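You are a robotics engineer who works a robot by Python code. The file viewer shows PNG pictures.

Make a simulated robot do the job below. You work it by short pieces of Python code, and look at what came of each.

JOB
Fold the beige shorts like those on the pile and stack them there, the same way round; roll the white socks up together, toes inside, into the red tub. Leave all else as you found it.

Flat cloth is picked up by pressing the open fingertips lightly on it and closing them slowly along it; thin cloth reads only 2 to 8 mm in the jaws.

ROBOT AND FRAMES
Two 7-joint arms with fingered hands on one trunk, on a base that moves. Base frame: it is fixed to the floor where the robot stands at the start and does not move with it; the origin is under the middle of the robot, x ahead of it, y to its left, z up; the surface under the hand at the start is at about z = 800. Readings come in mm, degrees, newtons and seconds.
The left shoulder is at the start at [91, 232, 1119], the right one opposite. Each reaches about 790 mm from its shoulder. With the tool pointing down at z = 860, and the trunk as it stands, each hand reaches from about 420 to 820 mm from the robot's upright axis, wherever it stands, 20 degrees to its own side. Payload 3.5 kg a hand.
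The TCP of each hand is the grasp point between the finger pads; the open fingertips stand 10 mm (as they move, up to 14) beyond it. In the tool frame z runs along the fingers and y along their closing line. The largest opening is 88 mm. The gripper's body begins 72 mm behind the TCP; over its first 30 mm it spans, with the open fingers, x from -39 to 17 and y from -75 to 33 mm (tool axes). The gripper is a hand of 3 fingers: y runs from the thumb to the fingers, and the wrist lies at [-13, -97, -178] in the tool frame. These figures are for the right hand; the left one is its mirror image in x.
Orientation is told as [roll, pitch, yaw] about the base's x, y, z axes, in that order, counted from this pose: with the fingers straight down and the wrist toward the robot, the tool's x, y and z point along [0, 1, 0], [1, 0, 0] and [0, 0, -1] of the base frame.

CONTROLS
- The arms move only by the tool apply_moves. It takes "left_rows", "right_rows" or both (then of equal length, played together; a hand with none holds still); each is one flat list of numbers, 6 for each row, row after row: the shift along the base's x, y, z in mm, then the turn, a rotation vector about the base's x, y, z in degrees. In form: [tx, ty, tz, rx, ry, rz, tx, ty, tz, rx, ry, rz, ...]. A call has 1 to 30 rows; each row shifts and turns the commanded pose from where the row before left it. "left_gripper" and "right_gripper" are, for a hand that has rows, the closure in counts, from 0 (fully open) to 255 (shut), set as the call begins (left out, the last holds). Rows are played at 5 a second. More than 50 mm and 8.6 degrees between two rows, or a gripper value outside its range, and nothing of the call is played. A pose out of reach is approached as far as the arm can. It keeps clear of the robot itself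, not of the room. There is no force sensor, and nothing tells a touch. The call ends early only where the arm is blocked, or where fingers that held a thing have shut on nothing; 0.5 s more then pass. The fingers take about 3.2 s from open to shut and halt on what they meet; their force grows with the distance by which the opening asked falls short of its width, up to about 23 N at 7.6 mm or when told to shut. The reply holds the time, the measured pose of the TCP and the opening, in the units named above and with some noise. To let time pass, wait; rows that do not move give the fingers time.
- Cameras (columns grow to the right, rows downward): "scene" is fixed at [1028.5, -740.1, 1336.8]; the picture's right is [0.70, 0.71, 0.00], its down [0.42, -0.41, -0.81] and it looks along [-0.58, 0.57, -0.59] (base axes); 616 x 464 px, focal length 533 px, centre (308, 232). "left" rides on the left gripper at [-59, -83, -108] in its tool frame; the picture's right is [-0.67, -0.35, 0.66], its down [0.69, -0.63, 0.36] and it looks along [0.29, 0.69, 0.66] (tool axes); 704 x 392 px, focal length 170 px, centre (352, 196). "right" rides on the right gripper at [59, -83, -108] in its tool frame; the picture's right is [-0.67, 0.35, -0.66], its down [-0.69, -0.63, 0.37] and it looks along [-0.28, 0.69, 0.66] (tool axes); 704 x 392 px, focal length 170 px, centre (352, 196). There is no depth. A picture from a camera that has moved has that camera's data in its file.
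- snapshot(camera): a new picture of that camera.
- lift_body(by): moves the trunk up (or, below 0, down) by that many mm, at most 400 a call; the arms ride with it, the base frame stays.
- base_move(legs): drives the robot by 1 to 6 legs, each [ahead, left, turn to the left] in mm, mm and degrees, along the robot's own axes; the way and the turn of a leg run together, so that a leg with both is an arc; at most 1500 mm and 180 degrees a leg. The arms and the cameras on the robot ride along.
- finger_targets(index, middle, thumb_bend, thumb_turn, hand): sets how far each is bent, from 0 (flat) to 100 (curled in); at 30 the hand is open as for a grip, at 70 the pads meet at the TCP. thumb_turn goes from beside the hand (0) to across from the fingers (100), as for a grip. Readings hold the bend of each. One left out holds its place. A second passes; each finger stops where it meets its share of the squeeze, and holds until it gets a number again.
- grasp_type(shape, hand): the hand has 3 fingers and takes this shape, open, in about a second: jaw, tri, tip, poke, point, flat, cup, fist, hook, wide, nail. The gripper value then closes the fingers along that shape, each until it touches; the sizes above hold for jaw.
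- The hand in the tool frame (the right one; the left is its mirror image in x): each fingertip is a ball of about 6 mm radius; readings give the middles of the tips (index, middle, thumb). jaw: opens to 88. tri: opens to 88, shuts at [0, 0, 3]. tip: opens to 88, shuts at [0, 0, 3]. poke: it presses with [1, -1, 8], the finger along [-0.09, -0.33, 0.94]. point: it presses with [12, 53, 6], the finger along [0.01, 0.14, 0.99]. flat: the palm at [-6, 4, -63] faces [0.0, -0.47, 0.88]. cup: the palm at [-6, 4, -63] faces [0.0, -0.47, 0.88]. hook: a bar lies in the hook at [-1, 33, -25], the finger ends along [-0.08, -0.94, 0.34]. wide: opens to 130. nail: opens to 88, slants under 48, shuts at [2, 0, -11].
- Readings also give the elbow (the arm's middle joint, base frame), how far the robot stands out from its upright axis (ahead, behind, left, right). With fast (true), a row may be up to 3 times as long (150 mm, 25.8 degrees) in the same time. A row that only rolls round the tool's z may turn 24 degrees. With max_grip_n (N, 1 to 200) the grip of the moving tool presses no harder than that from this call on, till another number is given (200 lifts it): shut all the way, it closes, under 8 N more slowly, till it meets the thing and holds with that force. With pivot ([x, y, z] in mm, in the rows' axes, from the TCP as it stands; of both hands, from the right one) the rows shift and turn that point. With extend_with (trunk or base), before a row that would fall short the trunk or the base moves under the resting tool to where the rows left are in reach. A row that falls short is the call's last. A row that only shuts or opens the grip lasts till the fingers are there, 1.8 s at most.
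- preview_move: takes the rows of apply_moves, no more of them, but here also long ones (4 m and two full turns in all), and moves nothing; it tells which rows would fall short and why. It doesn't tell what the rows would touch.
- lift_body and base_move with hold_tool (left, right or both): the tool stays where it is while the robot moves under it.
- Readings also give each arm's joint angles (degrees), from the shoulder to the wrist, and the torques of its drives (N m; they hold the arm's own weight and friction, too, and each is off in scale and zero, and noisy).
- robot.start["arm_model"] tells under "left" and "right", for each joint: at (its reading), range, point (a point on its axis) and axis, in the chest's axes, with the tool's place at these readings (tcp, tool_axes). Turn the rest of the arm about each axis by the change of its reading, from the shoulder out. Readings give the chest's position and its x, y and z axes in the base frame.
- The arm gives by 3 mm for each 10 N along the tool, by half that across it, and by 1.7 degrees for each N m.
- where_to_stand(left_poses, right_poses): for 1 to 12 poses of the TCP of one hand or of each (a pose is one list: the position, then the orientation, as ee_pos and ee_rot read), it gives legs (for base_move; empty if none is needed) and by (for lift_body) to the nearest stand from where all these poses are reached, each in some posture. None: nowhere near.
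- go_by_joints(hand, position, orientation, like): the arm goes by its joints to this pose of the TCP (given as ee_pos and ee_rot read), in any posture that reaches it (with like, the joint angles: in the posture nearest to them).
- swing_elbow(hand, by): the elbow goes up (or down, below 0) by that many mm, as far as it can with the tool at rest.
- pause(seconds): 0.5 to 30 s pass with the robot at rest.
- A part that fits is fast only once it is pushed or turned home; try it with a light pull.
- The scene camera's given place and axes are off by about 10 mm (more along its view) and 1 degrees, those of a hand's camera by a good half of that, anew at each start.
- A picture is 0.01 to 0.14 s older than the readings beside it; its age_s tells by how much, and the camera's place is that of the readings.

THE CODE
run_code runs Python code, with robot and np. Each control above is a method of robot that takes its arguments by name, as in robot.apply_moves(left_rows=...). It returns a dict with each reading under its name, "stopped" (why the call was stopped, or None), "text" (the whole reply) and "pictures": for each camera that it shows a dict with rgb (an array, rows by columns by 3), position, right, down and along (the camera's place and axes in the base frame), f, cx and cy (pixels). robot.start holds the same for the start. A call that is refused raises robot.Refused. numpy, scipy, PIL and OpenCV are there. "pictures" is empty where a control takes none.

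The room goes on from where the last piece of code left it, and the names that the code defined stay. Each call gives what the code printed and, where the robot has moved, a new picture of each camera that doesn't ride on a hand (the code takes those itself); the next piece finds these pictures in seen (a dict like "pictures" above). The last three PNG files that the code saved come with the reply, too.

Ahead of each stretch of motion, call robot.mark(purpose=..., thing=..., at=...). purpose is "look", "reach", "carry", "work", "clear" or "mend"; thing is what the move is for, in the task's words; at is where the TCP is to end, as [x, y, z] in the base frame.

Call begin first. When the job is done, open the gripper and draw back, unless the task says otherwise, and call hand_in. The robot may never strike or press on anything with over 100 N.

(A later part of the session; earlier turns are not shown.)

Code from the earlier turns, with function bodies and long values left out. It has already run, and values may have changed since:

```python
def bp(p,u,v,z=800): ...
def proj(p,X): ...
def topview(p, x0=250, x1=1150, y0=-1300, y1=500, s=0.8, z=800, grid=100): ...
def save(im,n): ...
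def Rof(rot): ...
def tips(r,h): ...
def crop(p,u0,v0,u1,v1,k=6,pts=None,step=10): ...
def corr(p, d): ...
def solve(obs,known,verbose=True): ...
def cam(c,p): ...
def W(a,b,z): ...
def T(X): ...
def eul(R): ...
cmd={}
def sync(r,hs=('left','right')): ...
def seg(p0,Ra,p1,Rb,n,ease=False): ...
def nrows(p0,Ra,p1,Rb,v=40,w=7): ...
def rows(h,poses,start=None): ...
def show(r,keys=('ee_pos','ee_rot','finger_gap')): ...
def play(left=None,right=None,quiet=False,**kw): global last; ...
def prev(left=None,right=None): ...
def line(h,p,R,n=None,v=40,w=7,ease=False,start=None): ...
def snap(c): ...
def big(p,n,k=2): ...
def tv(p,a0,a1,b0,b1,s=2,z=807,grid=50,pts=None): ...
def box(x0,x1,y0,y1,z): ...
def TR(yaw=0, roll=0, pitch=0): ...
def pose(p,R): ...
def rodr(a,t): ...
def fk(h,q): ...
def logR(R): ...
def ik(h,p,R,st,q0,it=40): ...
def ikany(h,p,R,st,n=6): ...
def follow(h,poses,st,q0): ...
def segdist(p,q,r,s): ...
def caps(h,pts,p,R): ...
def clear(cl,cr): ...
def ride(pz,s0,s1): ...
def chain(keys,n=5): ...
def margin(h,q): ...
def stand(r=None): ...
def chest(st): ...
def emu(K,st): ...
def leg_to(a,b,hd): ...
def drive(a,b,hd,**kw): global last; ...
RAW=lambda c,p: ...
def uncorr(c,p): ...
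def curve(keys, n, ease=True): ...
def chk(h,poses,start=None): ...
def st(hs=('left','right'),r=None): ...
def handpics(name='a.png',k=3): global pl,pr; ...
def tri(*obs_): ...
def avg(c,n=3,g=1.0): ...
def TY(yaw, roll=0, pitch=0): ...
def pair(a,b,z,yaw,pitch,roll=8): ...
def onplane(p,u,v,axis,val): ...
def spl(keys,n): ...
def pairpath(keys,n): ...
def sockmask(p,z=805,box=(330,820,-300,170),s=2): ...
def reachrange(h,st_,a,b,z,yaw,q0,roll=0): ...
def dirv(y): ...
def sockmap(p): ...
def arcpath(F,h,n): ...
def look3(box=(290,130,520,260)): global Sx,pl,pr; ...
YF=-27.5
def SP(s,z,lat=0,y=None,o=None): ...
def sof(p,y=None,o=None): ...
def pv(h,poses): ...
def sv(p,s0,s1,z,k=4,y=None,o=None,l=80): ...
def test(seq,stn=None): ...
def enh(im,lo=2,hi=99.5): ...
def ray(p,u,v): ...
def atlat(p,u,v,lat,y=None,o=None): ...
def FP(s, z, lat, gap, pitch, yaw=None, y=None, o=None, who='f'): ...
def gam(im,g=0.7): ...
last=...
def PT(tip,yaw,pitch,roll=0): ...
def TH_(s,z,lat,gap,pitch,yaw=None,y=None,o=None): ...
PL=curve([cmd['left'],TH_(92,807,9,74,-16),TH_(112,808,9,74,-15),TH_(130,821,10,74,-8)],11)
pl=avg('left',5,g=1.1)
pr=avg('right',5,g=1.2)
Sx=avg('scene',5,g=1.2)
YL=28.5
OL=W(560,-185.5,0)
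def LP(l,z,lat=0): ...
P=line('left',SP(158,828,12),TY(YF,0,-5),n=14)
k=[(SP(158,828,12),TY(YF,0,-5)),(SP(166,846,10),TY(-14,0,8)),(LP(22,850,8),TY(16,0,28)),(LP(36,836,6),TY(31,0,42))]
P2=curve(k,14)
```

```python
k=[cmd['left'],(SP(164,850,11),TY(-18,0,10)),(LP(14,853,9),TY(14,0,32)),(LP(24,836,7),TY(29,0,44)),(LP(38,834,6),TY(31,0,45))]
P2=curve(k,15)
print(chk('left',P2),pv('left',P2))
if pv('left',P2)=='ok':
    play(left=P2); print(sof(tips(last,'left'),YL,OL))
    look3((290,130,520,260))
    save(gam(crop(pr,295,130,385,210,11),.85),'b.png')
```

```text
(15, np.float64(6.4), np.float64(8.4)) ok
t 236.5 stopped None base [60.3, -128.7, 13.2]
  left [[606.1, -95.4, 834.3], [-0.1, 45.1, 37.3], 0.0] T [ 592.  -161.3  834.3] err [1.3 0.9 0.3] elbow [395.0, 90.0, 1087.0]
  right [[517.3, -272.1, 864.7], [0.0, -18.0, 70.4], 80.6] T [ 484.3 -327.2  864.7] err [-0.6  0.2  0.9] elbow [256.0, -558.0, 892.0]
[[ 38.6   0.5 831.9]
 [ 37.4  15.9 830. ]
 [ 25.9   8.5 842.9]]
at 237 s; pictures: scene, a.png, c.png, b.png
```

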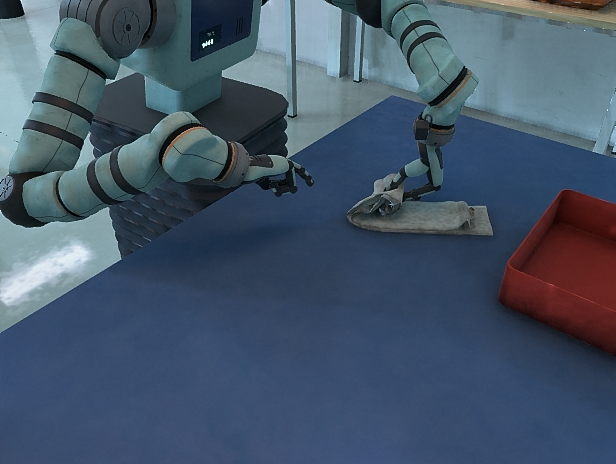

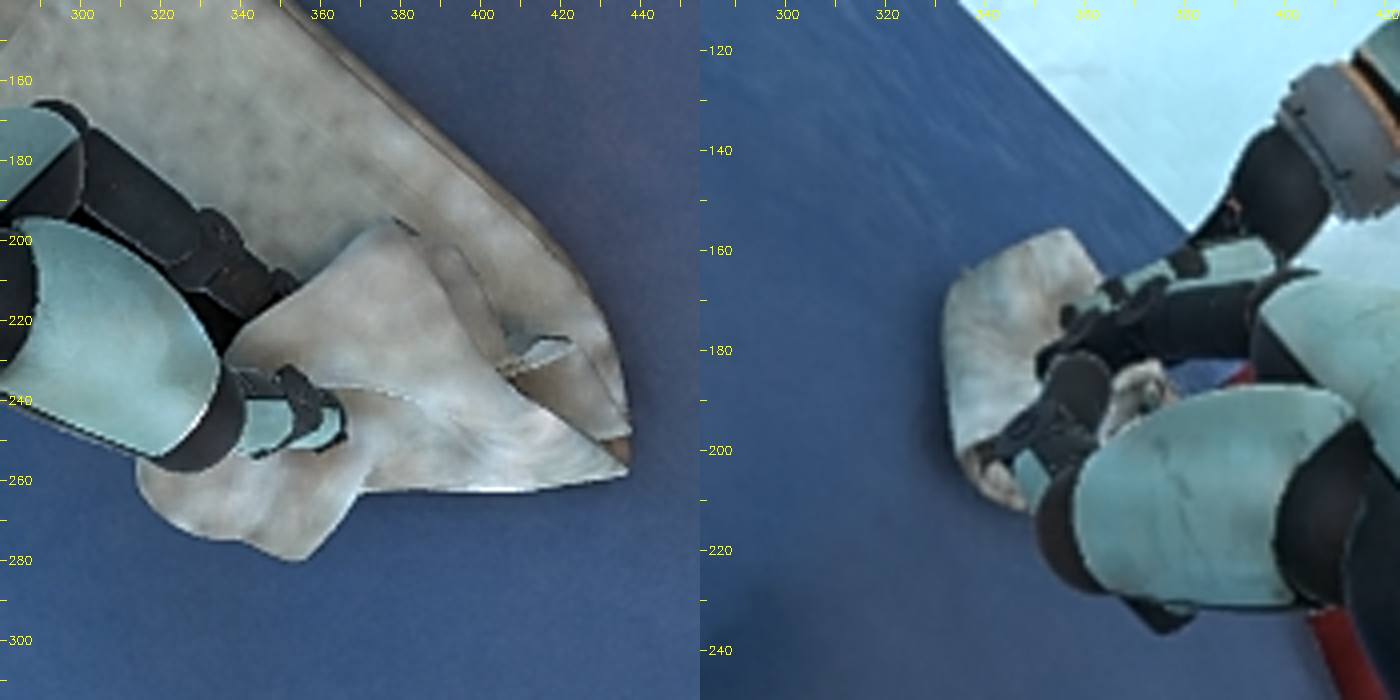

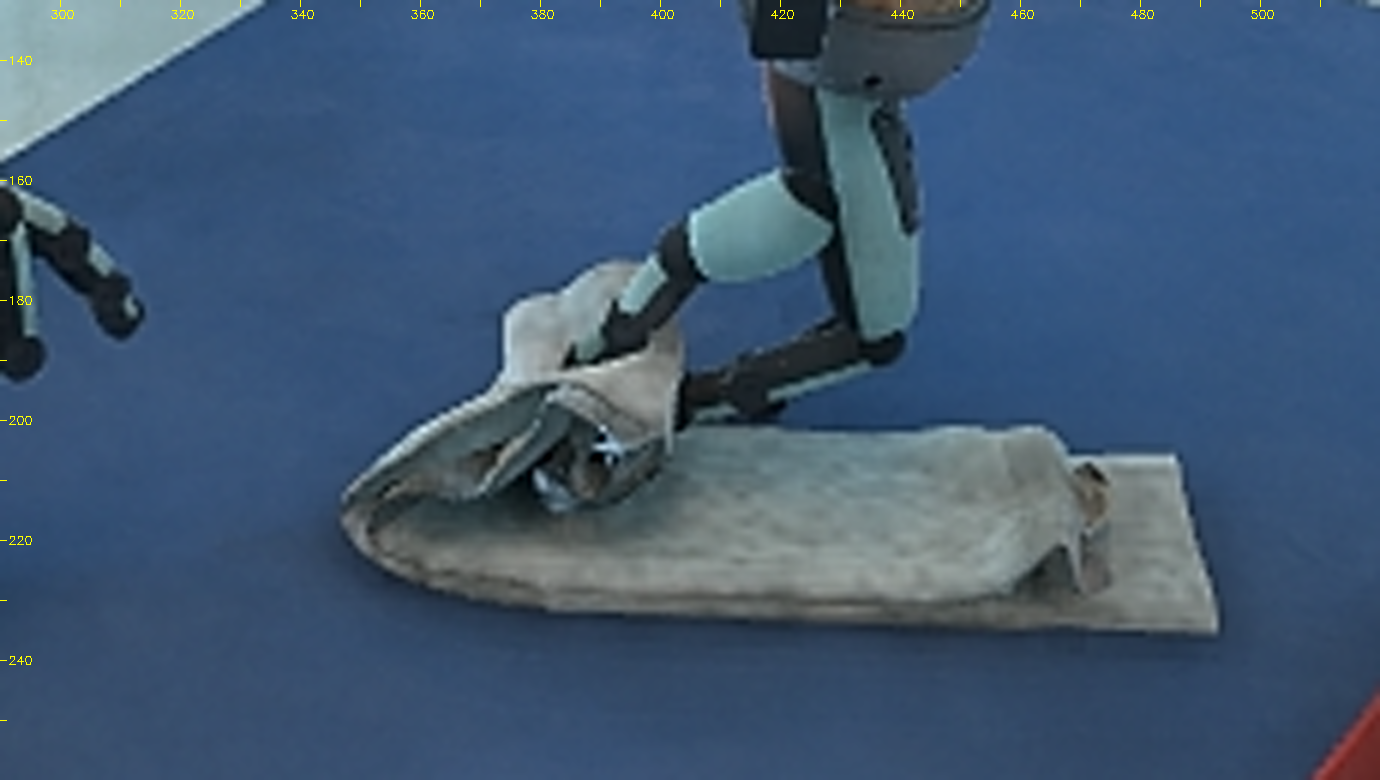

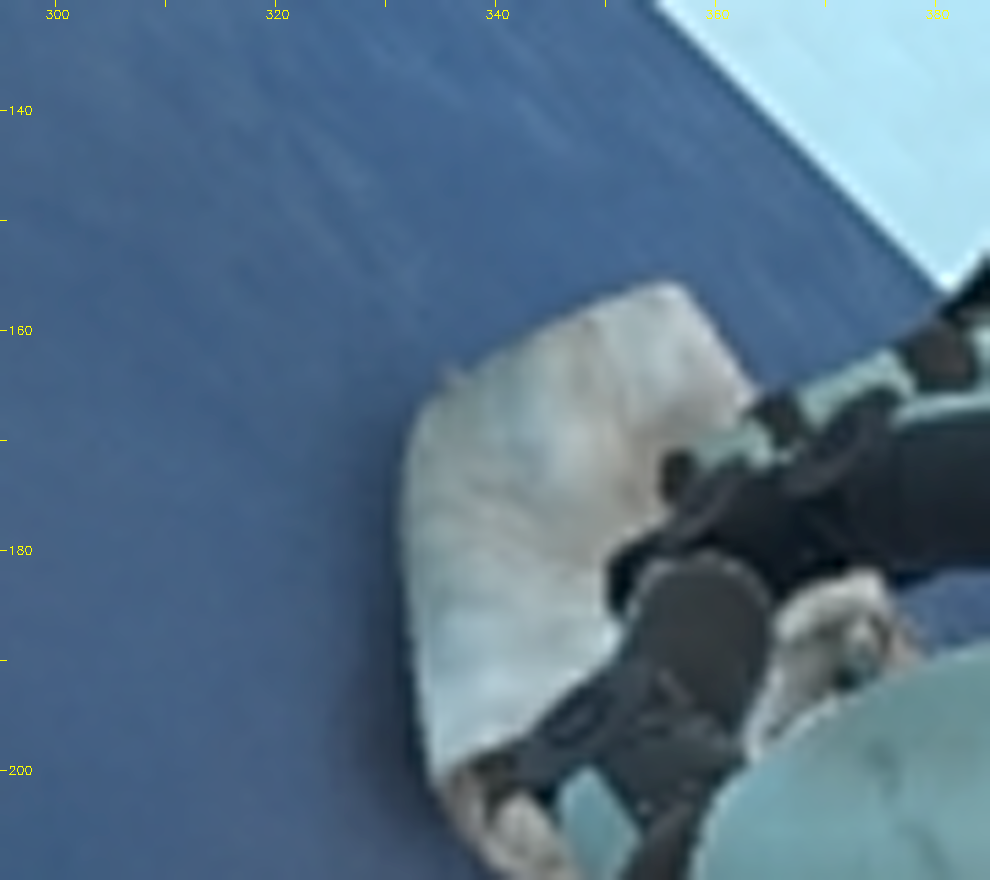

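```python
pl=avg('left',5,g=1.1); Sx=avg('scene',8,g=1.3)
save(crop(Sx,340,165,420,235,15),'a.png')
save(np.hstack([sv(pl,-60,120,835,4,y=YL,o=OL,l=85),sv(pl,-60,120,808,4,y=YL,o=OL,l=85)]),'b.png')
print([atlat(Sx,u,v,-33,YL,OL).tolist() for u,v in [(347,215),(370,196),(383,193),(395,203),(401,203),(400,208),(383,215),(379,209),(370,212)]])
```

```text
[[-39.6, -33.0, 814.3], [-3.4, -33.0, 856.8], [17.2, -33.0, 864.9], [38.2, -33.0, 847.6], [47.8, -33.0, 848.7], [47.2, -33.0, 838.7], [20.7, -33.0, 821.5], [13.2, -33.0, 832.8], [-1.3, -33.0, 825.0]]
at 237 s; pictures: a.png, b.png
```

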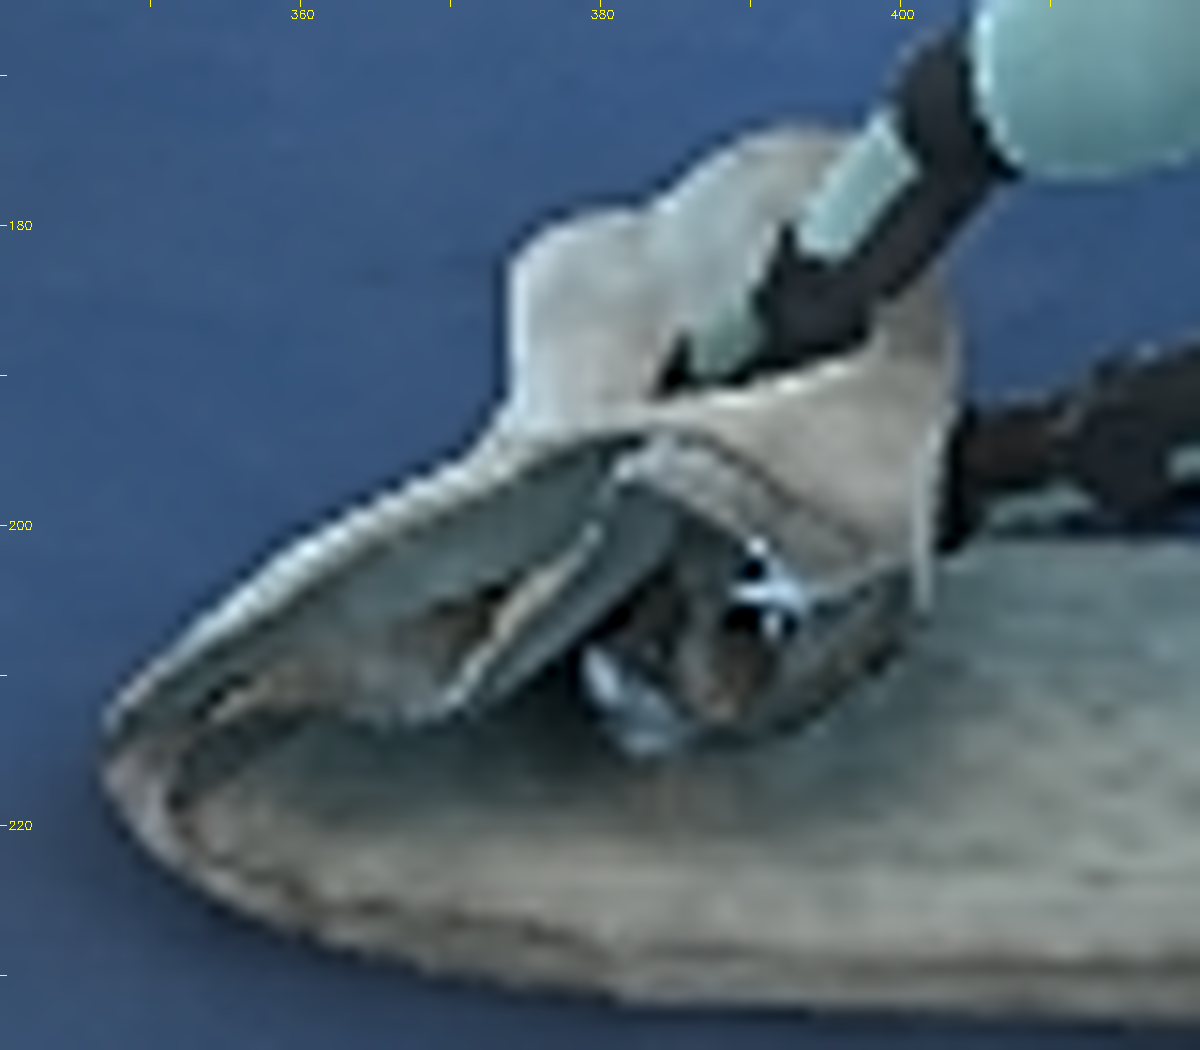

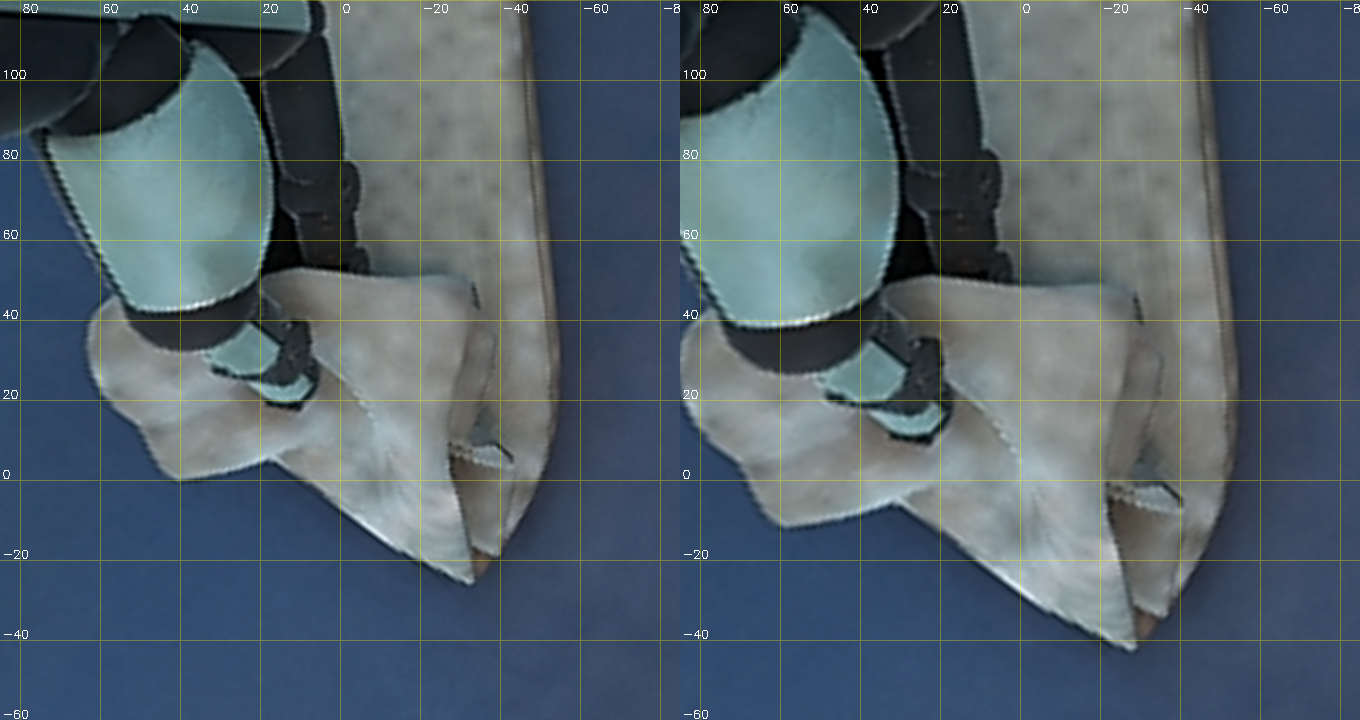

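```python
def THL(l,z,lat,gap,pitch,yaw=28.5): return FP(l,z,lat,gap,pitch,yaw,YL,OL,who='t')
def FPL(l,z,lat,gap,pitch,yaw=28.5): return FP(l,z,lat,gap,pitch,yaw,YL,OL)
PA=line('left',LP(37,830,1),TY(28.5,0,41),n=2)
play(left=PA,quiet=True)
PB=[]
for i in range(12):
    g=min(62,5.4*(i+1)); dz=min(17,11+1.5*i)
    p=min(41,np.degrees(np.arcsin(min(1,dz/(g+12))))) if i>0 else 39
    PB.append(THL(27,837,1,g,p))
print(chk('left',PB),pv('left',PB))
for i,(p,R) in enumerate(PB):
    g=min(62,5.4*(i+1))/2+6; print(sof(p+np.array([[0,g,3],[0,-g,3]])@R.T,YL,OL).round(0).tolist())
robot.mark(purpose='work',thing='roll the white socks',at=PB[-1][0].tolist())
play(left=PB,left_gripper=75); print(sof(tips(last,'left'),YL,OL))
def lookL():
    global pl,Sx
    pl=avg('left',3,g=1.1); Sx=avg('scene',6,g=1.3)
    save(crop(Sx,335,160,505,250,9),'a.png')
    c=sof(cmd['left'][0],YL,OL)[0]; c0=int(c//20*20)
    save(np.hstack([sv(pl,c0-100,c0+80,830,4,y=YL,o=OL,l=85),sv(pl,c0-100,c0+80,808,4,y=YL,o=OL,l=85)]),'b.png')
lookL()
```

```text
(12, np.float64(4.1), np.float64(5.8)) ok
[[40.0, 1.0, 826.0], [27.0, 1.0, 837.0]]
[[46.0, 1.0, 824.0], [27.0, 1.0, 837.0]]
[[52.0, 1.0, 823.0], [27.0, 1.0, 837.0]]
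[[57.0, 1.0, 822.0], [27.0, 1.0, 837.0]]
[[62.0, 1.0, 820.0], [27.0, 1.0, 837.0]]
[[68.0, 1.0, 820.0], [27.0, 1.0, 837.0]]
[[74.0, 1.0, 820.0], [27.0, 1.0, 837.0]]
[[80.0, 1.0, 820.0], [27.0, 1.0, 837.0]]
[[85.0, 1.0, 820.0], [27.0, 1.0, 837.0]]
[[91.0, 1.0, 820.0], [27.0, 1.0, 837.0]]
[[96.0, 1.0, 820.0], [27.0, 1.0, 837.0]]
[[99.0, 1.0, 820.0], [27.0, 1.0, 837.0]]
t 240.2 stopped None base [60.3, -128.7, 13.2]
  left [[629.2, -85.0, 831.6], [-0.4, 13.3, 34.6], 61.4] T [ 616.1 -153.5  831.6] err [0.5 0.8 0.2] elbow [396.0, 95.0, 1138.0]
  right [[517.4, -272.0, 864.7], [0.0, -18.0, 70.4], 80.6] T [ 484.4 -327.1  864.7] err [-0.5  0.3  0.9] elbow [256.0, -558.0, 892.0]
[[100.4  -4.  820.5]
 [ 99.8  10.4 820.2]
 [ 26.9   1.9 838.6]]
at 240 s; pictures: scene, a.png, b.png
```

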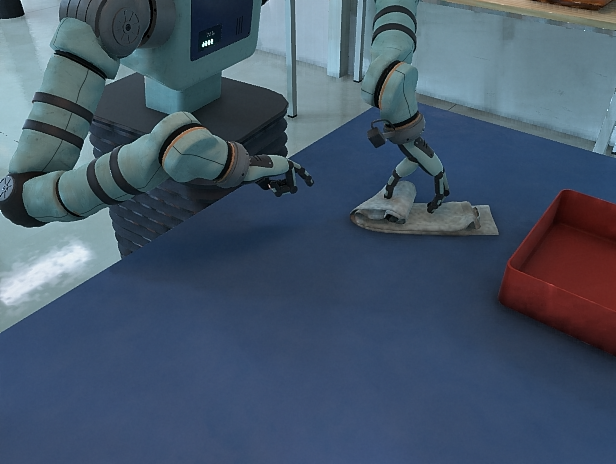

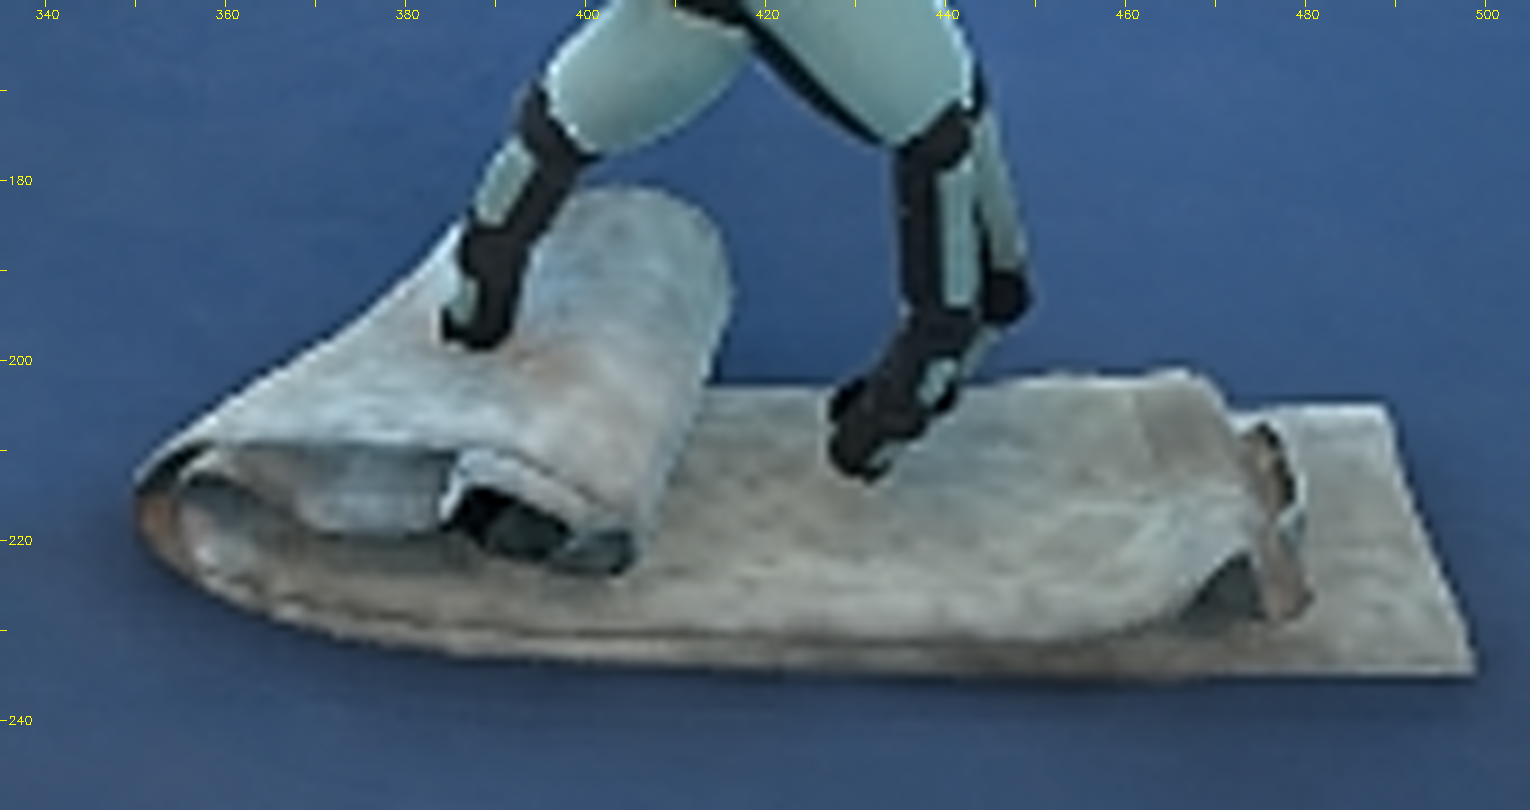

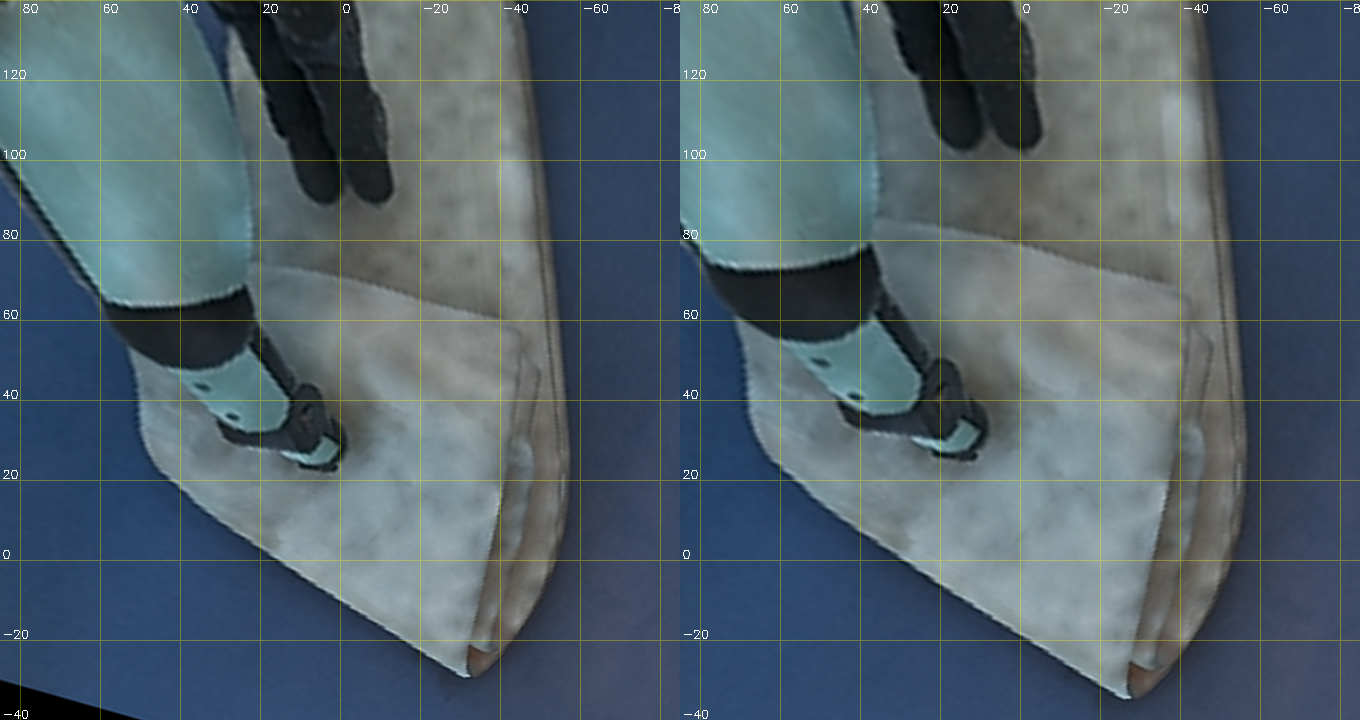

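```python
yw=20
PA=curve([cmd['left'],THL(14,858,0,70,2,26),THL(-32,856,-2,84,-20,yw),THL(-29,811,-3,84,-26,yw)],11)
PB=curve([PA[-1],THL(-18,805,-4,84,-26,yw),THL(10,808,-6,84,-24,yw),THL(28,826,-8,84,-18,yw),THL(50,834,-9,84,-15,yw)],13)
for (p,R) in PA+PB: print(sof(p+np.array([[0,48,3],[0,-48,3]])@R.T,YL,OL).round(0).tolist())
print(chk('left',PA+PB),pv('left',PA+PB))
```

```text
[[108.0, 0.0, 824.0], [14.0, 1.0, 842.0]]
[[106.0, -1.0, 832.0], [11.0, 1.0, 846.0]]
[[101.0, -3.0, 842.0], [5.0, 0.0, 849.0]]
[[94.0, -6.0, 851.0], [-1.0, 0.0, 850.0]]
[[86.0, -8.0, 860.0], [-9.0, -0.0, 850.0]]
[[78.0, -10.0, 865.0], [-16.0, -1.0, 847.0]]
[[70.0, -12.0, 868.0], [-22.0, -2.0, 842.0]]
[[64.0, -14.0, 868.0], [-26.0, -2.0, 835.0]]
[[59.0, -15.0, 864.0], [-28.0, -2.0, 827.0]]
[[57.0, -16.0, 859.0], [-29.0, -3.0, 818.0]]
[[56.0, -16.0, 853.0], [-29.0, -3.0, 811.0]]
[[59.0, -16.0, 852.0], [-27.0, -3.0, 810.0]]
[[62.0, -16.0, 851.0], [-23.0, -4.0, 809.0]]
[[68.0, -17.0, 850.0], [-18.0, -4.0, 808.0]]
[[74.0, -17.0, 849.0], [-12.0, -4.0, 809.0]]
[[82.0, -18.0, 849.0], [-5.0, -5.0, 810.0]]
[[91.0, -19.0, 850.0], [3.0, -6.0, 812.0]]
[[100.0, -20.0, 851.0], [12.0, -6.0, 815.0]]
[[109.0, -20.0, 852.0], [20.0, -7.0, 819.0]]
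[[117.0, -21.0, 854.0], [27.0, -8.0, 823.0]]
[[125.0, -22.0, 856.0], [34.0, -8.0, 827.0]]
[[132.0, -22.0, 857.0], [41.0, -8.0, 830.0]]
[[137.0, -22.0, 858.0], [46.0, -9.0, 832.0]]
[[142.0, -23.0, 859.0], [50.0, -9.0, 834.0]]
(24, np.float64(9.0), np.float64(5.3)) ok
at 240 s; pictures: scene
```

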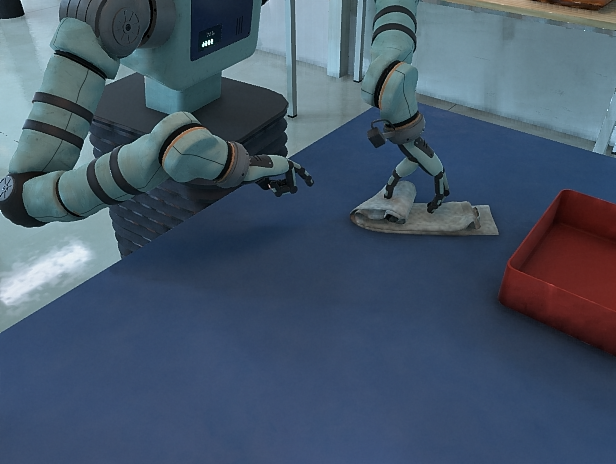

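```python
PR=line('right',W(462,-455,915),cmd['right'][1],n=7,ease=True); PR=PR+[PR[-1]]*(len(PA+PB)-7)
cam_=[p+R@np.array([-59,-83,-108.]) for p,R in PA+PB]; tip_=[p+R@np.array([12,52.4,0.]) for p,R in PR]
print([int(np.linalg.norm(a-b)) for a,b in zip(cam_,tip_)])
rr=prev(left=PA+PB,right=PR)
if 'every row is in reach' in rr['text']:
    robot.mark(purpose='work',thing='roll the white socks',at=PB[-1][0].tolist())
    play(left=PA+PB,right=PR,left_gripper=10); print(sof(tips(last,'left'),YL,OL))
    lookL()
```

```text
[131, 130, 130, 130, 130, 132, 133, 126, 124, 124, 125, 126, 128, 131, 135, 139, 144, 150, 156, 163, 169, 176, 181, 185]
every row is in reach
left fingertips at the last pose, as now bent (base frame): [[700.0, -69.0, 857.0], [693.0, -57.0, 857.0], [632.0, -97.0, 838.0]]
right fingertips at the last pose, as now bent (base frame): [[515.0, -350.0, 932.0], [510.0, -423.0, 959.0], [501.0, -380.0, 945.0]]
t 246.3 stopped None base [60.3, -128.7, 13.2]
  left [[664.3, -80.6, 849.5], [-0.1, -14.9, 26.3], 79.7] T [ 651.4 -153.   849.5] err [0.3 1.  0.2] elbow [392.0, 116.0, 1056.0]
  right [[508.9, -401.2, 915.1], [0.0, -17.9, 70.4], 80.6] T [ 461.8 -454.6  915.1] err [-0.2  0.4  0.1] elbow [212.0, -608.0, 945.0]
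[[141.2 -26.8 859.4]
 [143.6 -13.5 858. ]
 [ 50.5  -8.5 836. ]]
at 246 s; pictures: scene, a.png, b.png
```

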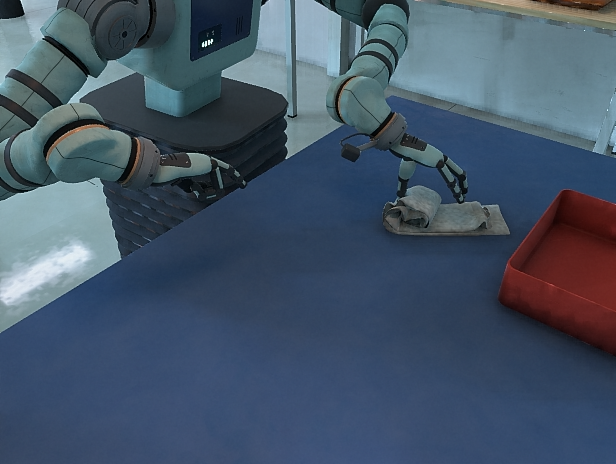

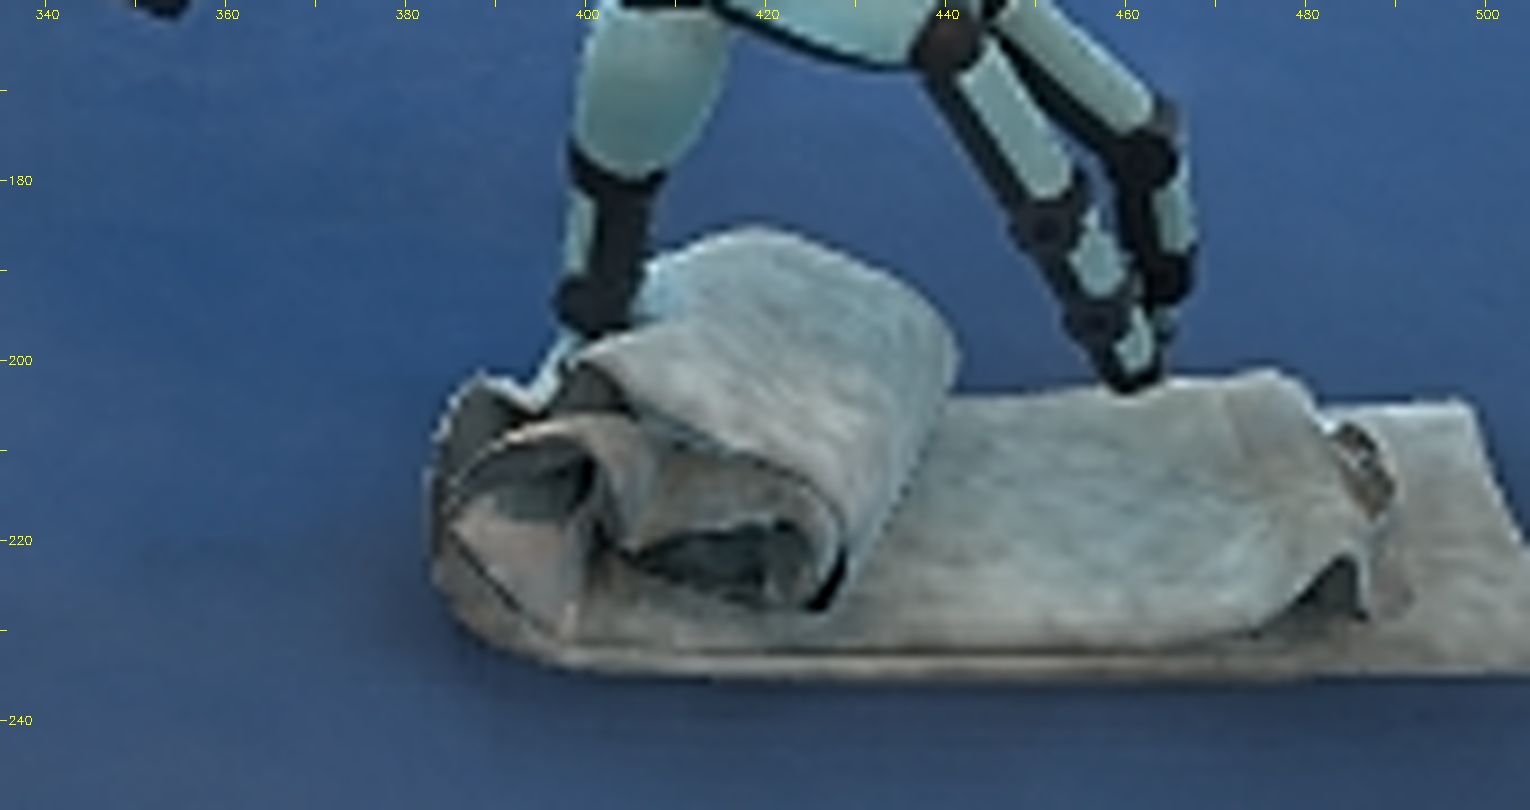

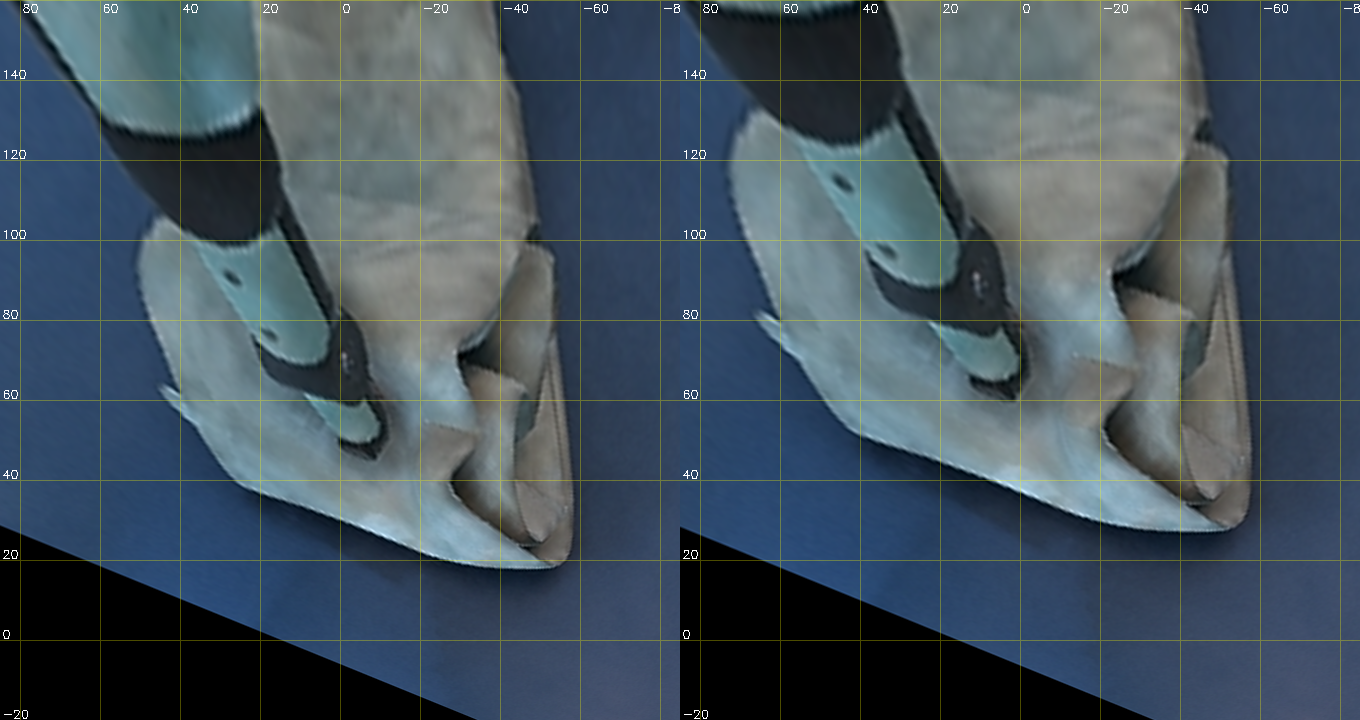

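```python
yw=25
PA=curve([cmd['left'],THL(36,842,-6,82,-19,23),THL(14,835,-3,82,-25,yw),THL(16,810,-2,82,-26,yw)],7)
PB=curve([PA[-1],THL(24,806,-2,82,-26,yw),THL(38,808,-2,82,-21,yw),THL(48,812,-2,82,-16,yw)],6)
PC=line('left',LP(103,827,-3),TY(yw,0,-16),n=15,start=PB[-1])
print(chk('left',PA+PB+PC),pv('left',PA+PB+PC))
for (p,R) in PA+PB: print(sof(p+np.array([[0,47,3],[0,-47,3]])@R.T,YL,OL).round(0).tolist())
robot.mark(purpose='work',thing='roll the white socks',at=PC[-1][0].tolist())
play(left=PA+PB); print(sof(tips(last,'left'),YL,OL))
lookL()
```

```text
(28, np.float64(9.2), np.float64(2.6)) ok
[[136.0, -20.0, 862.0], [46.0, -8.0, 836.0]]
[[128.0, -17.0, 866.0], [39.0, -7.0, 837.0]]
[[119.0, -14.0, 869.0], [31.0, -6.0, 836.0]]
[[110.0, -11.0, 868.0], [23.0, -4.0, 832.0]]
[[104.0, -9.0, 864.0], [18.0, -3.0, 825.0]]
[[101.0, -8.0, 858.0], [16.0, -2.0, 817.0]]
[[100.0, -7.0, 851.0], [16.0, -2.0, 810.0]]
[[104.0, -7.0, 850.0], [19.0, -2.0, 809.0]]
[[110.0, -7.0, 847.0], [24.0, -2.0, 808.0]]
[[118.0, -7.0, 844.0], [31.0, -2.0, 808.0]]
[[126.0, -7.0, 842.0], [38.0, -2.0, 809.0]]
[[134.0, -8.0, 839.0], [44.0, -2.0, 811.0]]
[[138.0, -8.0, 838.0], [48.0, -2.0, 812.0]]
t 249.4 stopped None base [60.3, -128.7, 13.2]
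  left [[655.5, -73.3, 828.4], [-0.1, -15.9, 31.3], 79.7] T [ 643.5 -144.8  828.4] err [0.1 0.8 0.6] elbow [389.0, 110.0, 1042.0]
  right [[508.9, -401.2, 915.1], [0.0, -17.9, 70.4], 80.6] T [ 461.8 -454.6  915.1] err [-0.2  0.4  0.1] elbow [212.0, -608.0, 945.0]
[[138.9 -11.8 839.1]
 [140.1   1.7 837.7]
 [ 47.3  -1.5 814.1]]
at 250 s; pictures: scene, a.png, b.png
```

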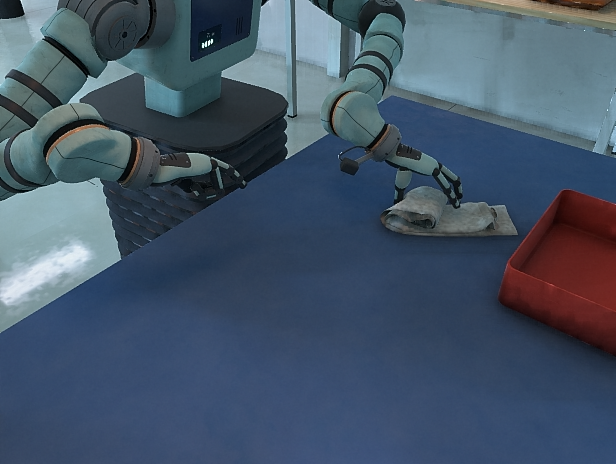

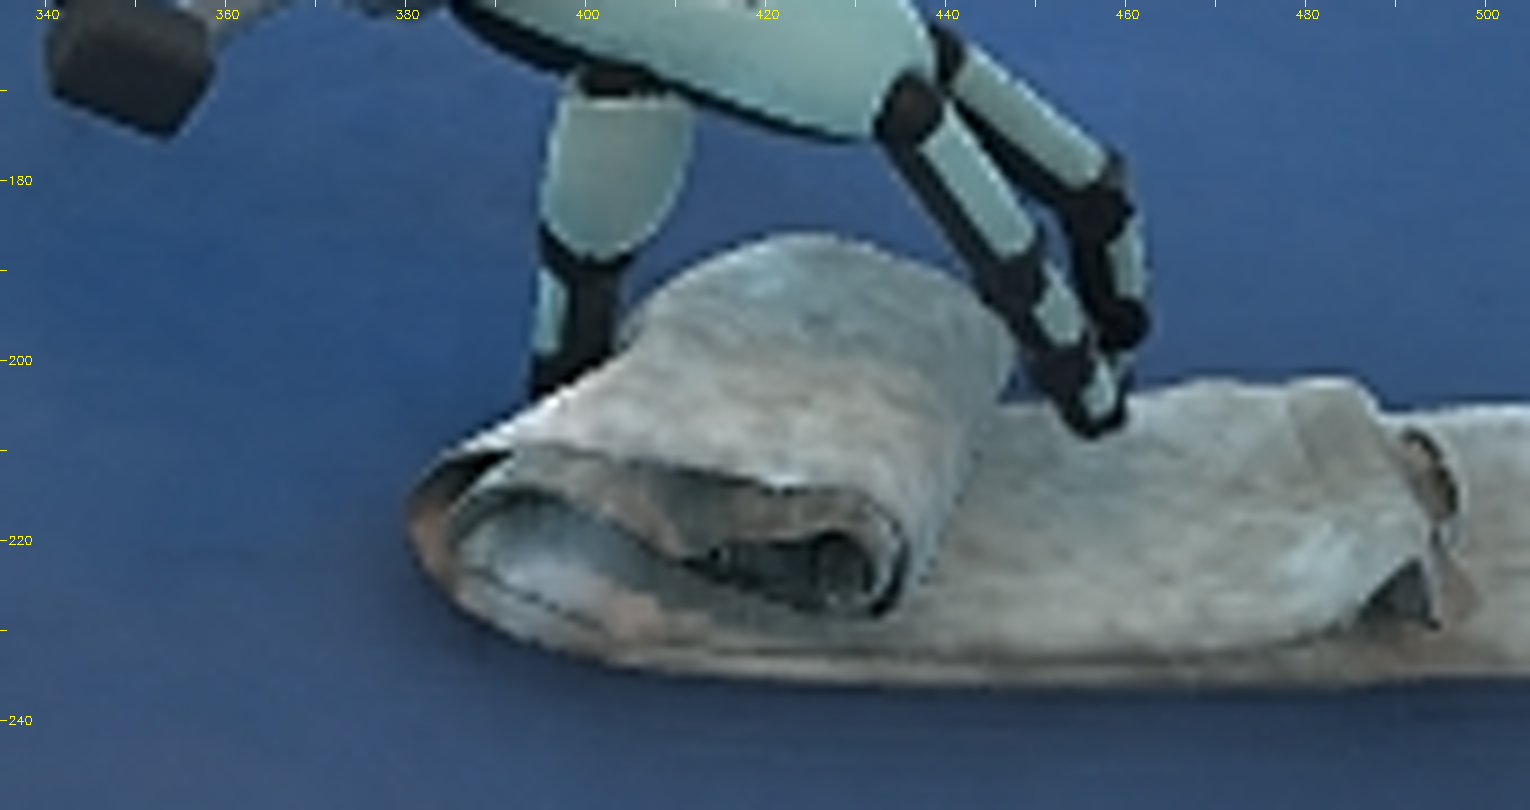

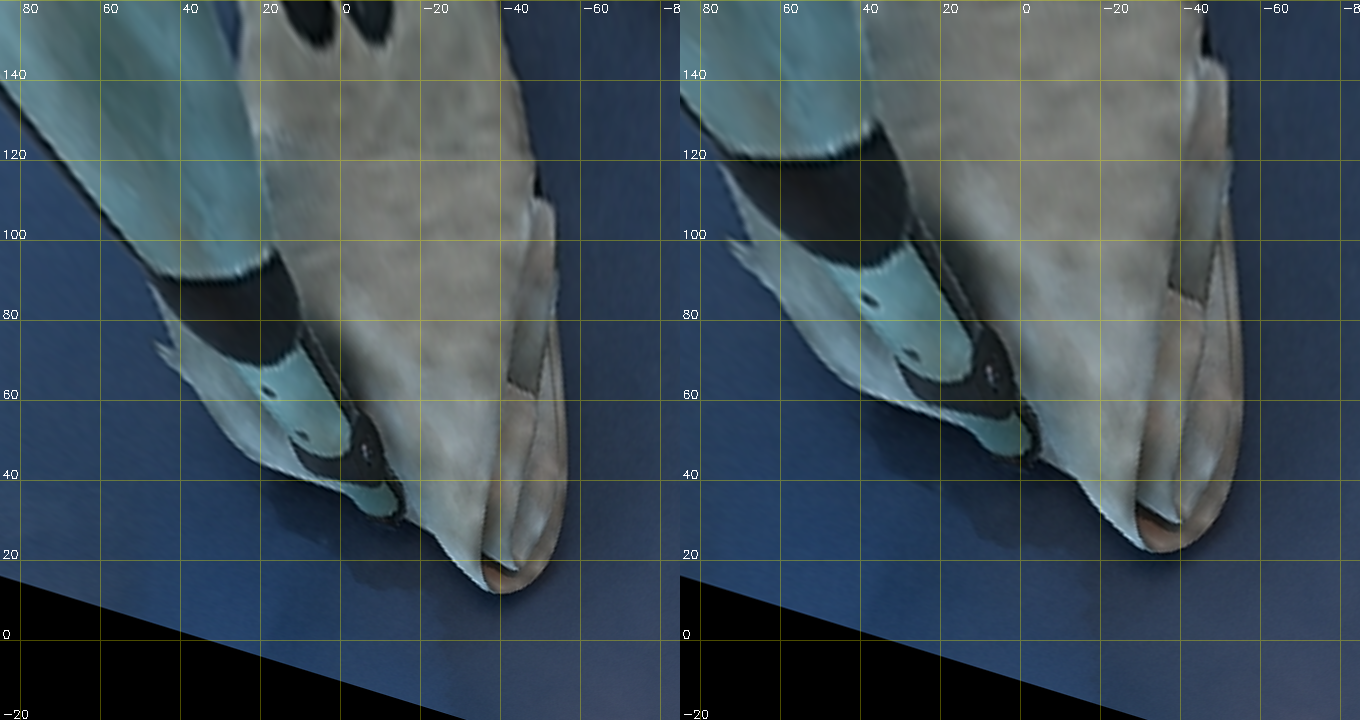

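```python
PC=line('left',LP(97,829,-3),TY(25,0,-20),n=14)
play(left=PC,left_gripper=255); print(sof(tips(last,'left'),YL,OL))
k=[cmd['left'],(LP(92,852,-3),TY(27,0,-2)),(LP(48,856,-5),TY(30,0,28)),(LP(38,838,-5),TY(32,0,46)),(LP(54,833,-5),TY(32,0,48))]
P2=curve(k,16)
print(chk('left',P2),pv('left',P2))
lookL()
```

```text
t 252.9 stopped None base [60.3, -128.7, 13.2]
  left [[658.2, -69.3, 830.0], [0.0, -19.9, 31.2], 3.6] T [ 646.6 -141.1  830. ] err [-0.1  0.7  1. ] elbow [389.0, 110.0, 1040.0]
  right [[508.8, -401.2, 915.1], [0.0, -17.9, 70.4], 80.6] T [ 461.7 -454.6  915.1] err [-0.3  0.4  0.1] elbow [212.0, -608.0, 945.0]
[[103.9  -8.1 827.9]
 [104.8   5.6 827. ]
 [ 79.1  -0.6 819.2]]
(16, np.float64(6.8), np.float64(6.9)) ok
at 254 s; pictures: scene, a.png, b.png
```

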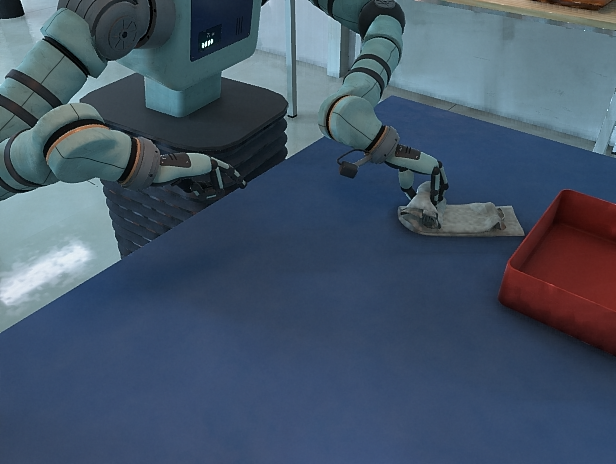

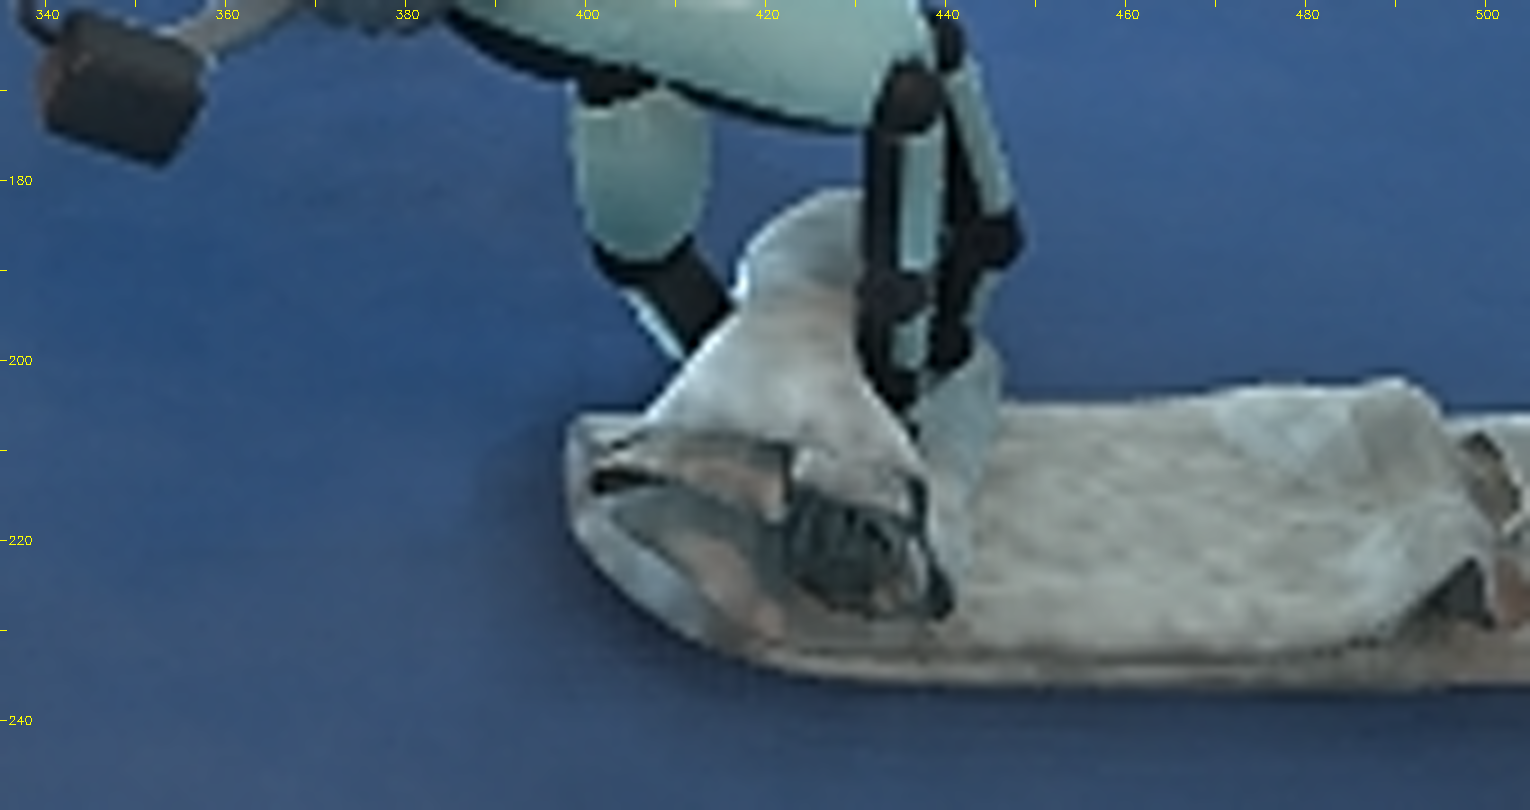

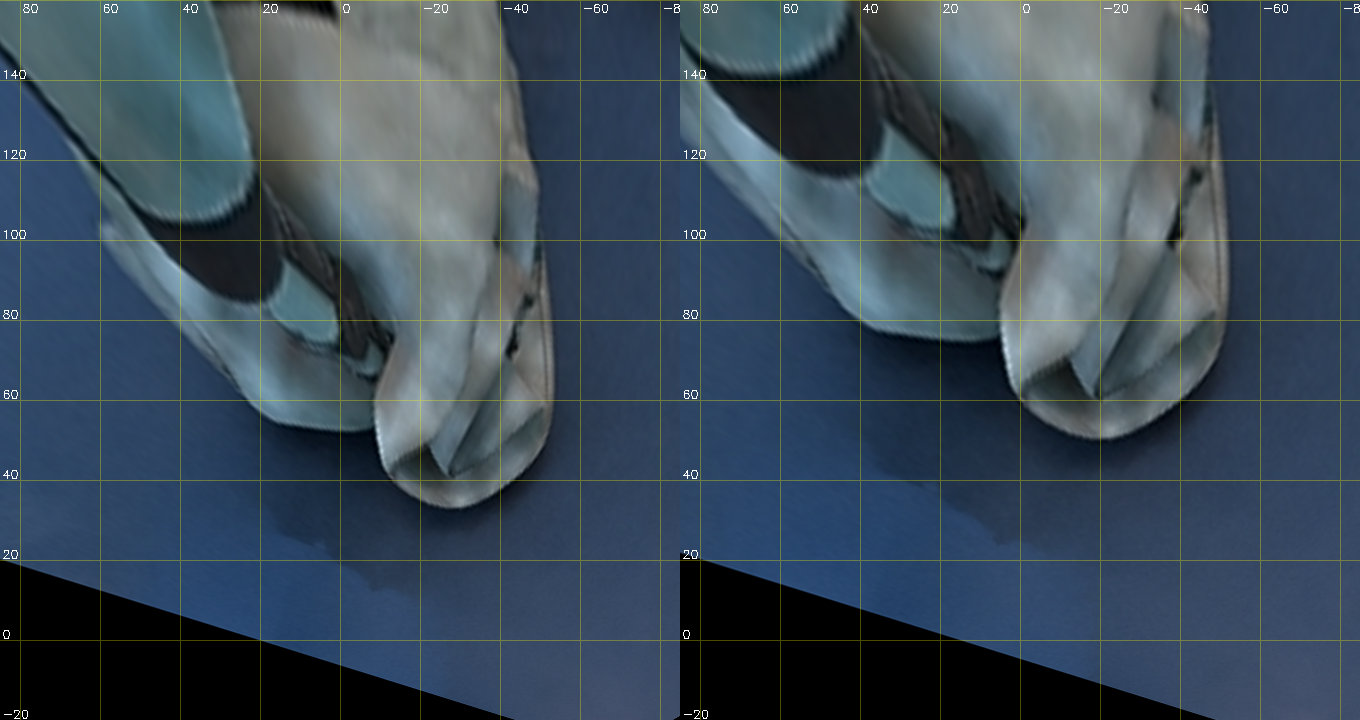

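```python
robot.mark(purpose='work',thing='roll the white socks',at=P2[-1][0].tolist())
play(left=P2); print(sof(tips(last,'left'),YL,OL))
lookL()
```

```text
t 257.8 stopped None base [60.3, -128.7, 13.2]
  left [[621.2, -96.2, 836.6], [-0.2, 45.4, 38.0], 0.0] T [ 606.9 -163.8  836.6] err [-3.   0.   3.6] elbow [382.0, 32.0, 1073.0]
  right [[509.0, -401.1, 915.2], [0.0, -17.9, 70.4], 80.6] T [ 461.9 -454.5  915.2] err [-0.1  0.5  0.2] elbow [212.0, -608.0, 945.0]
[[ 50.7  -8.6 832.9]
 [ 49.2   5.9 832.6]
 [ 35.6  -4.8 847.7]]
at 258 s; pictures: scene, a.png, b.png
```

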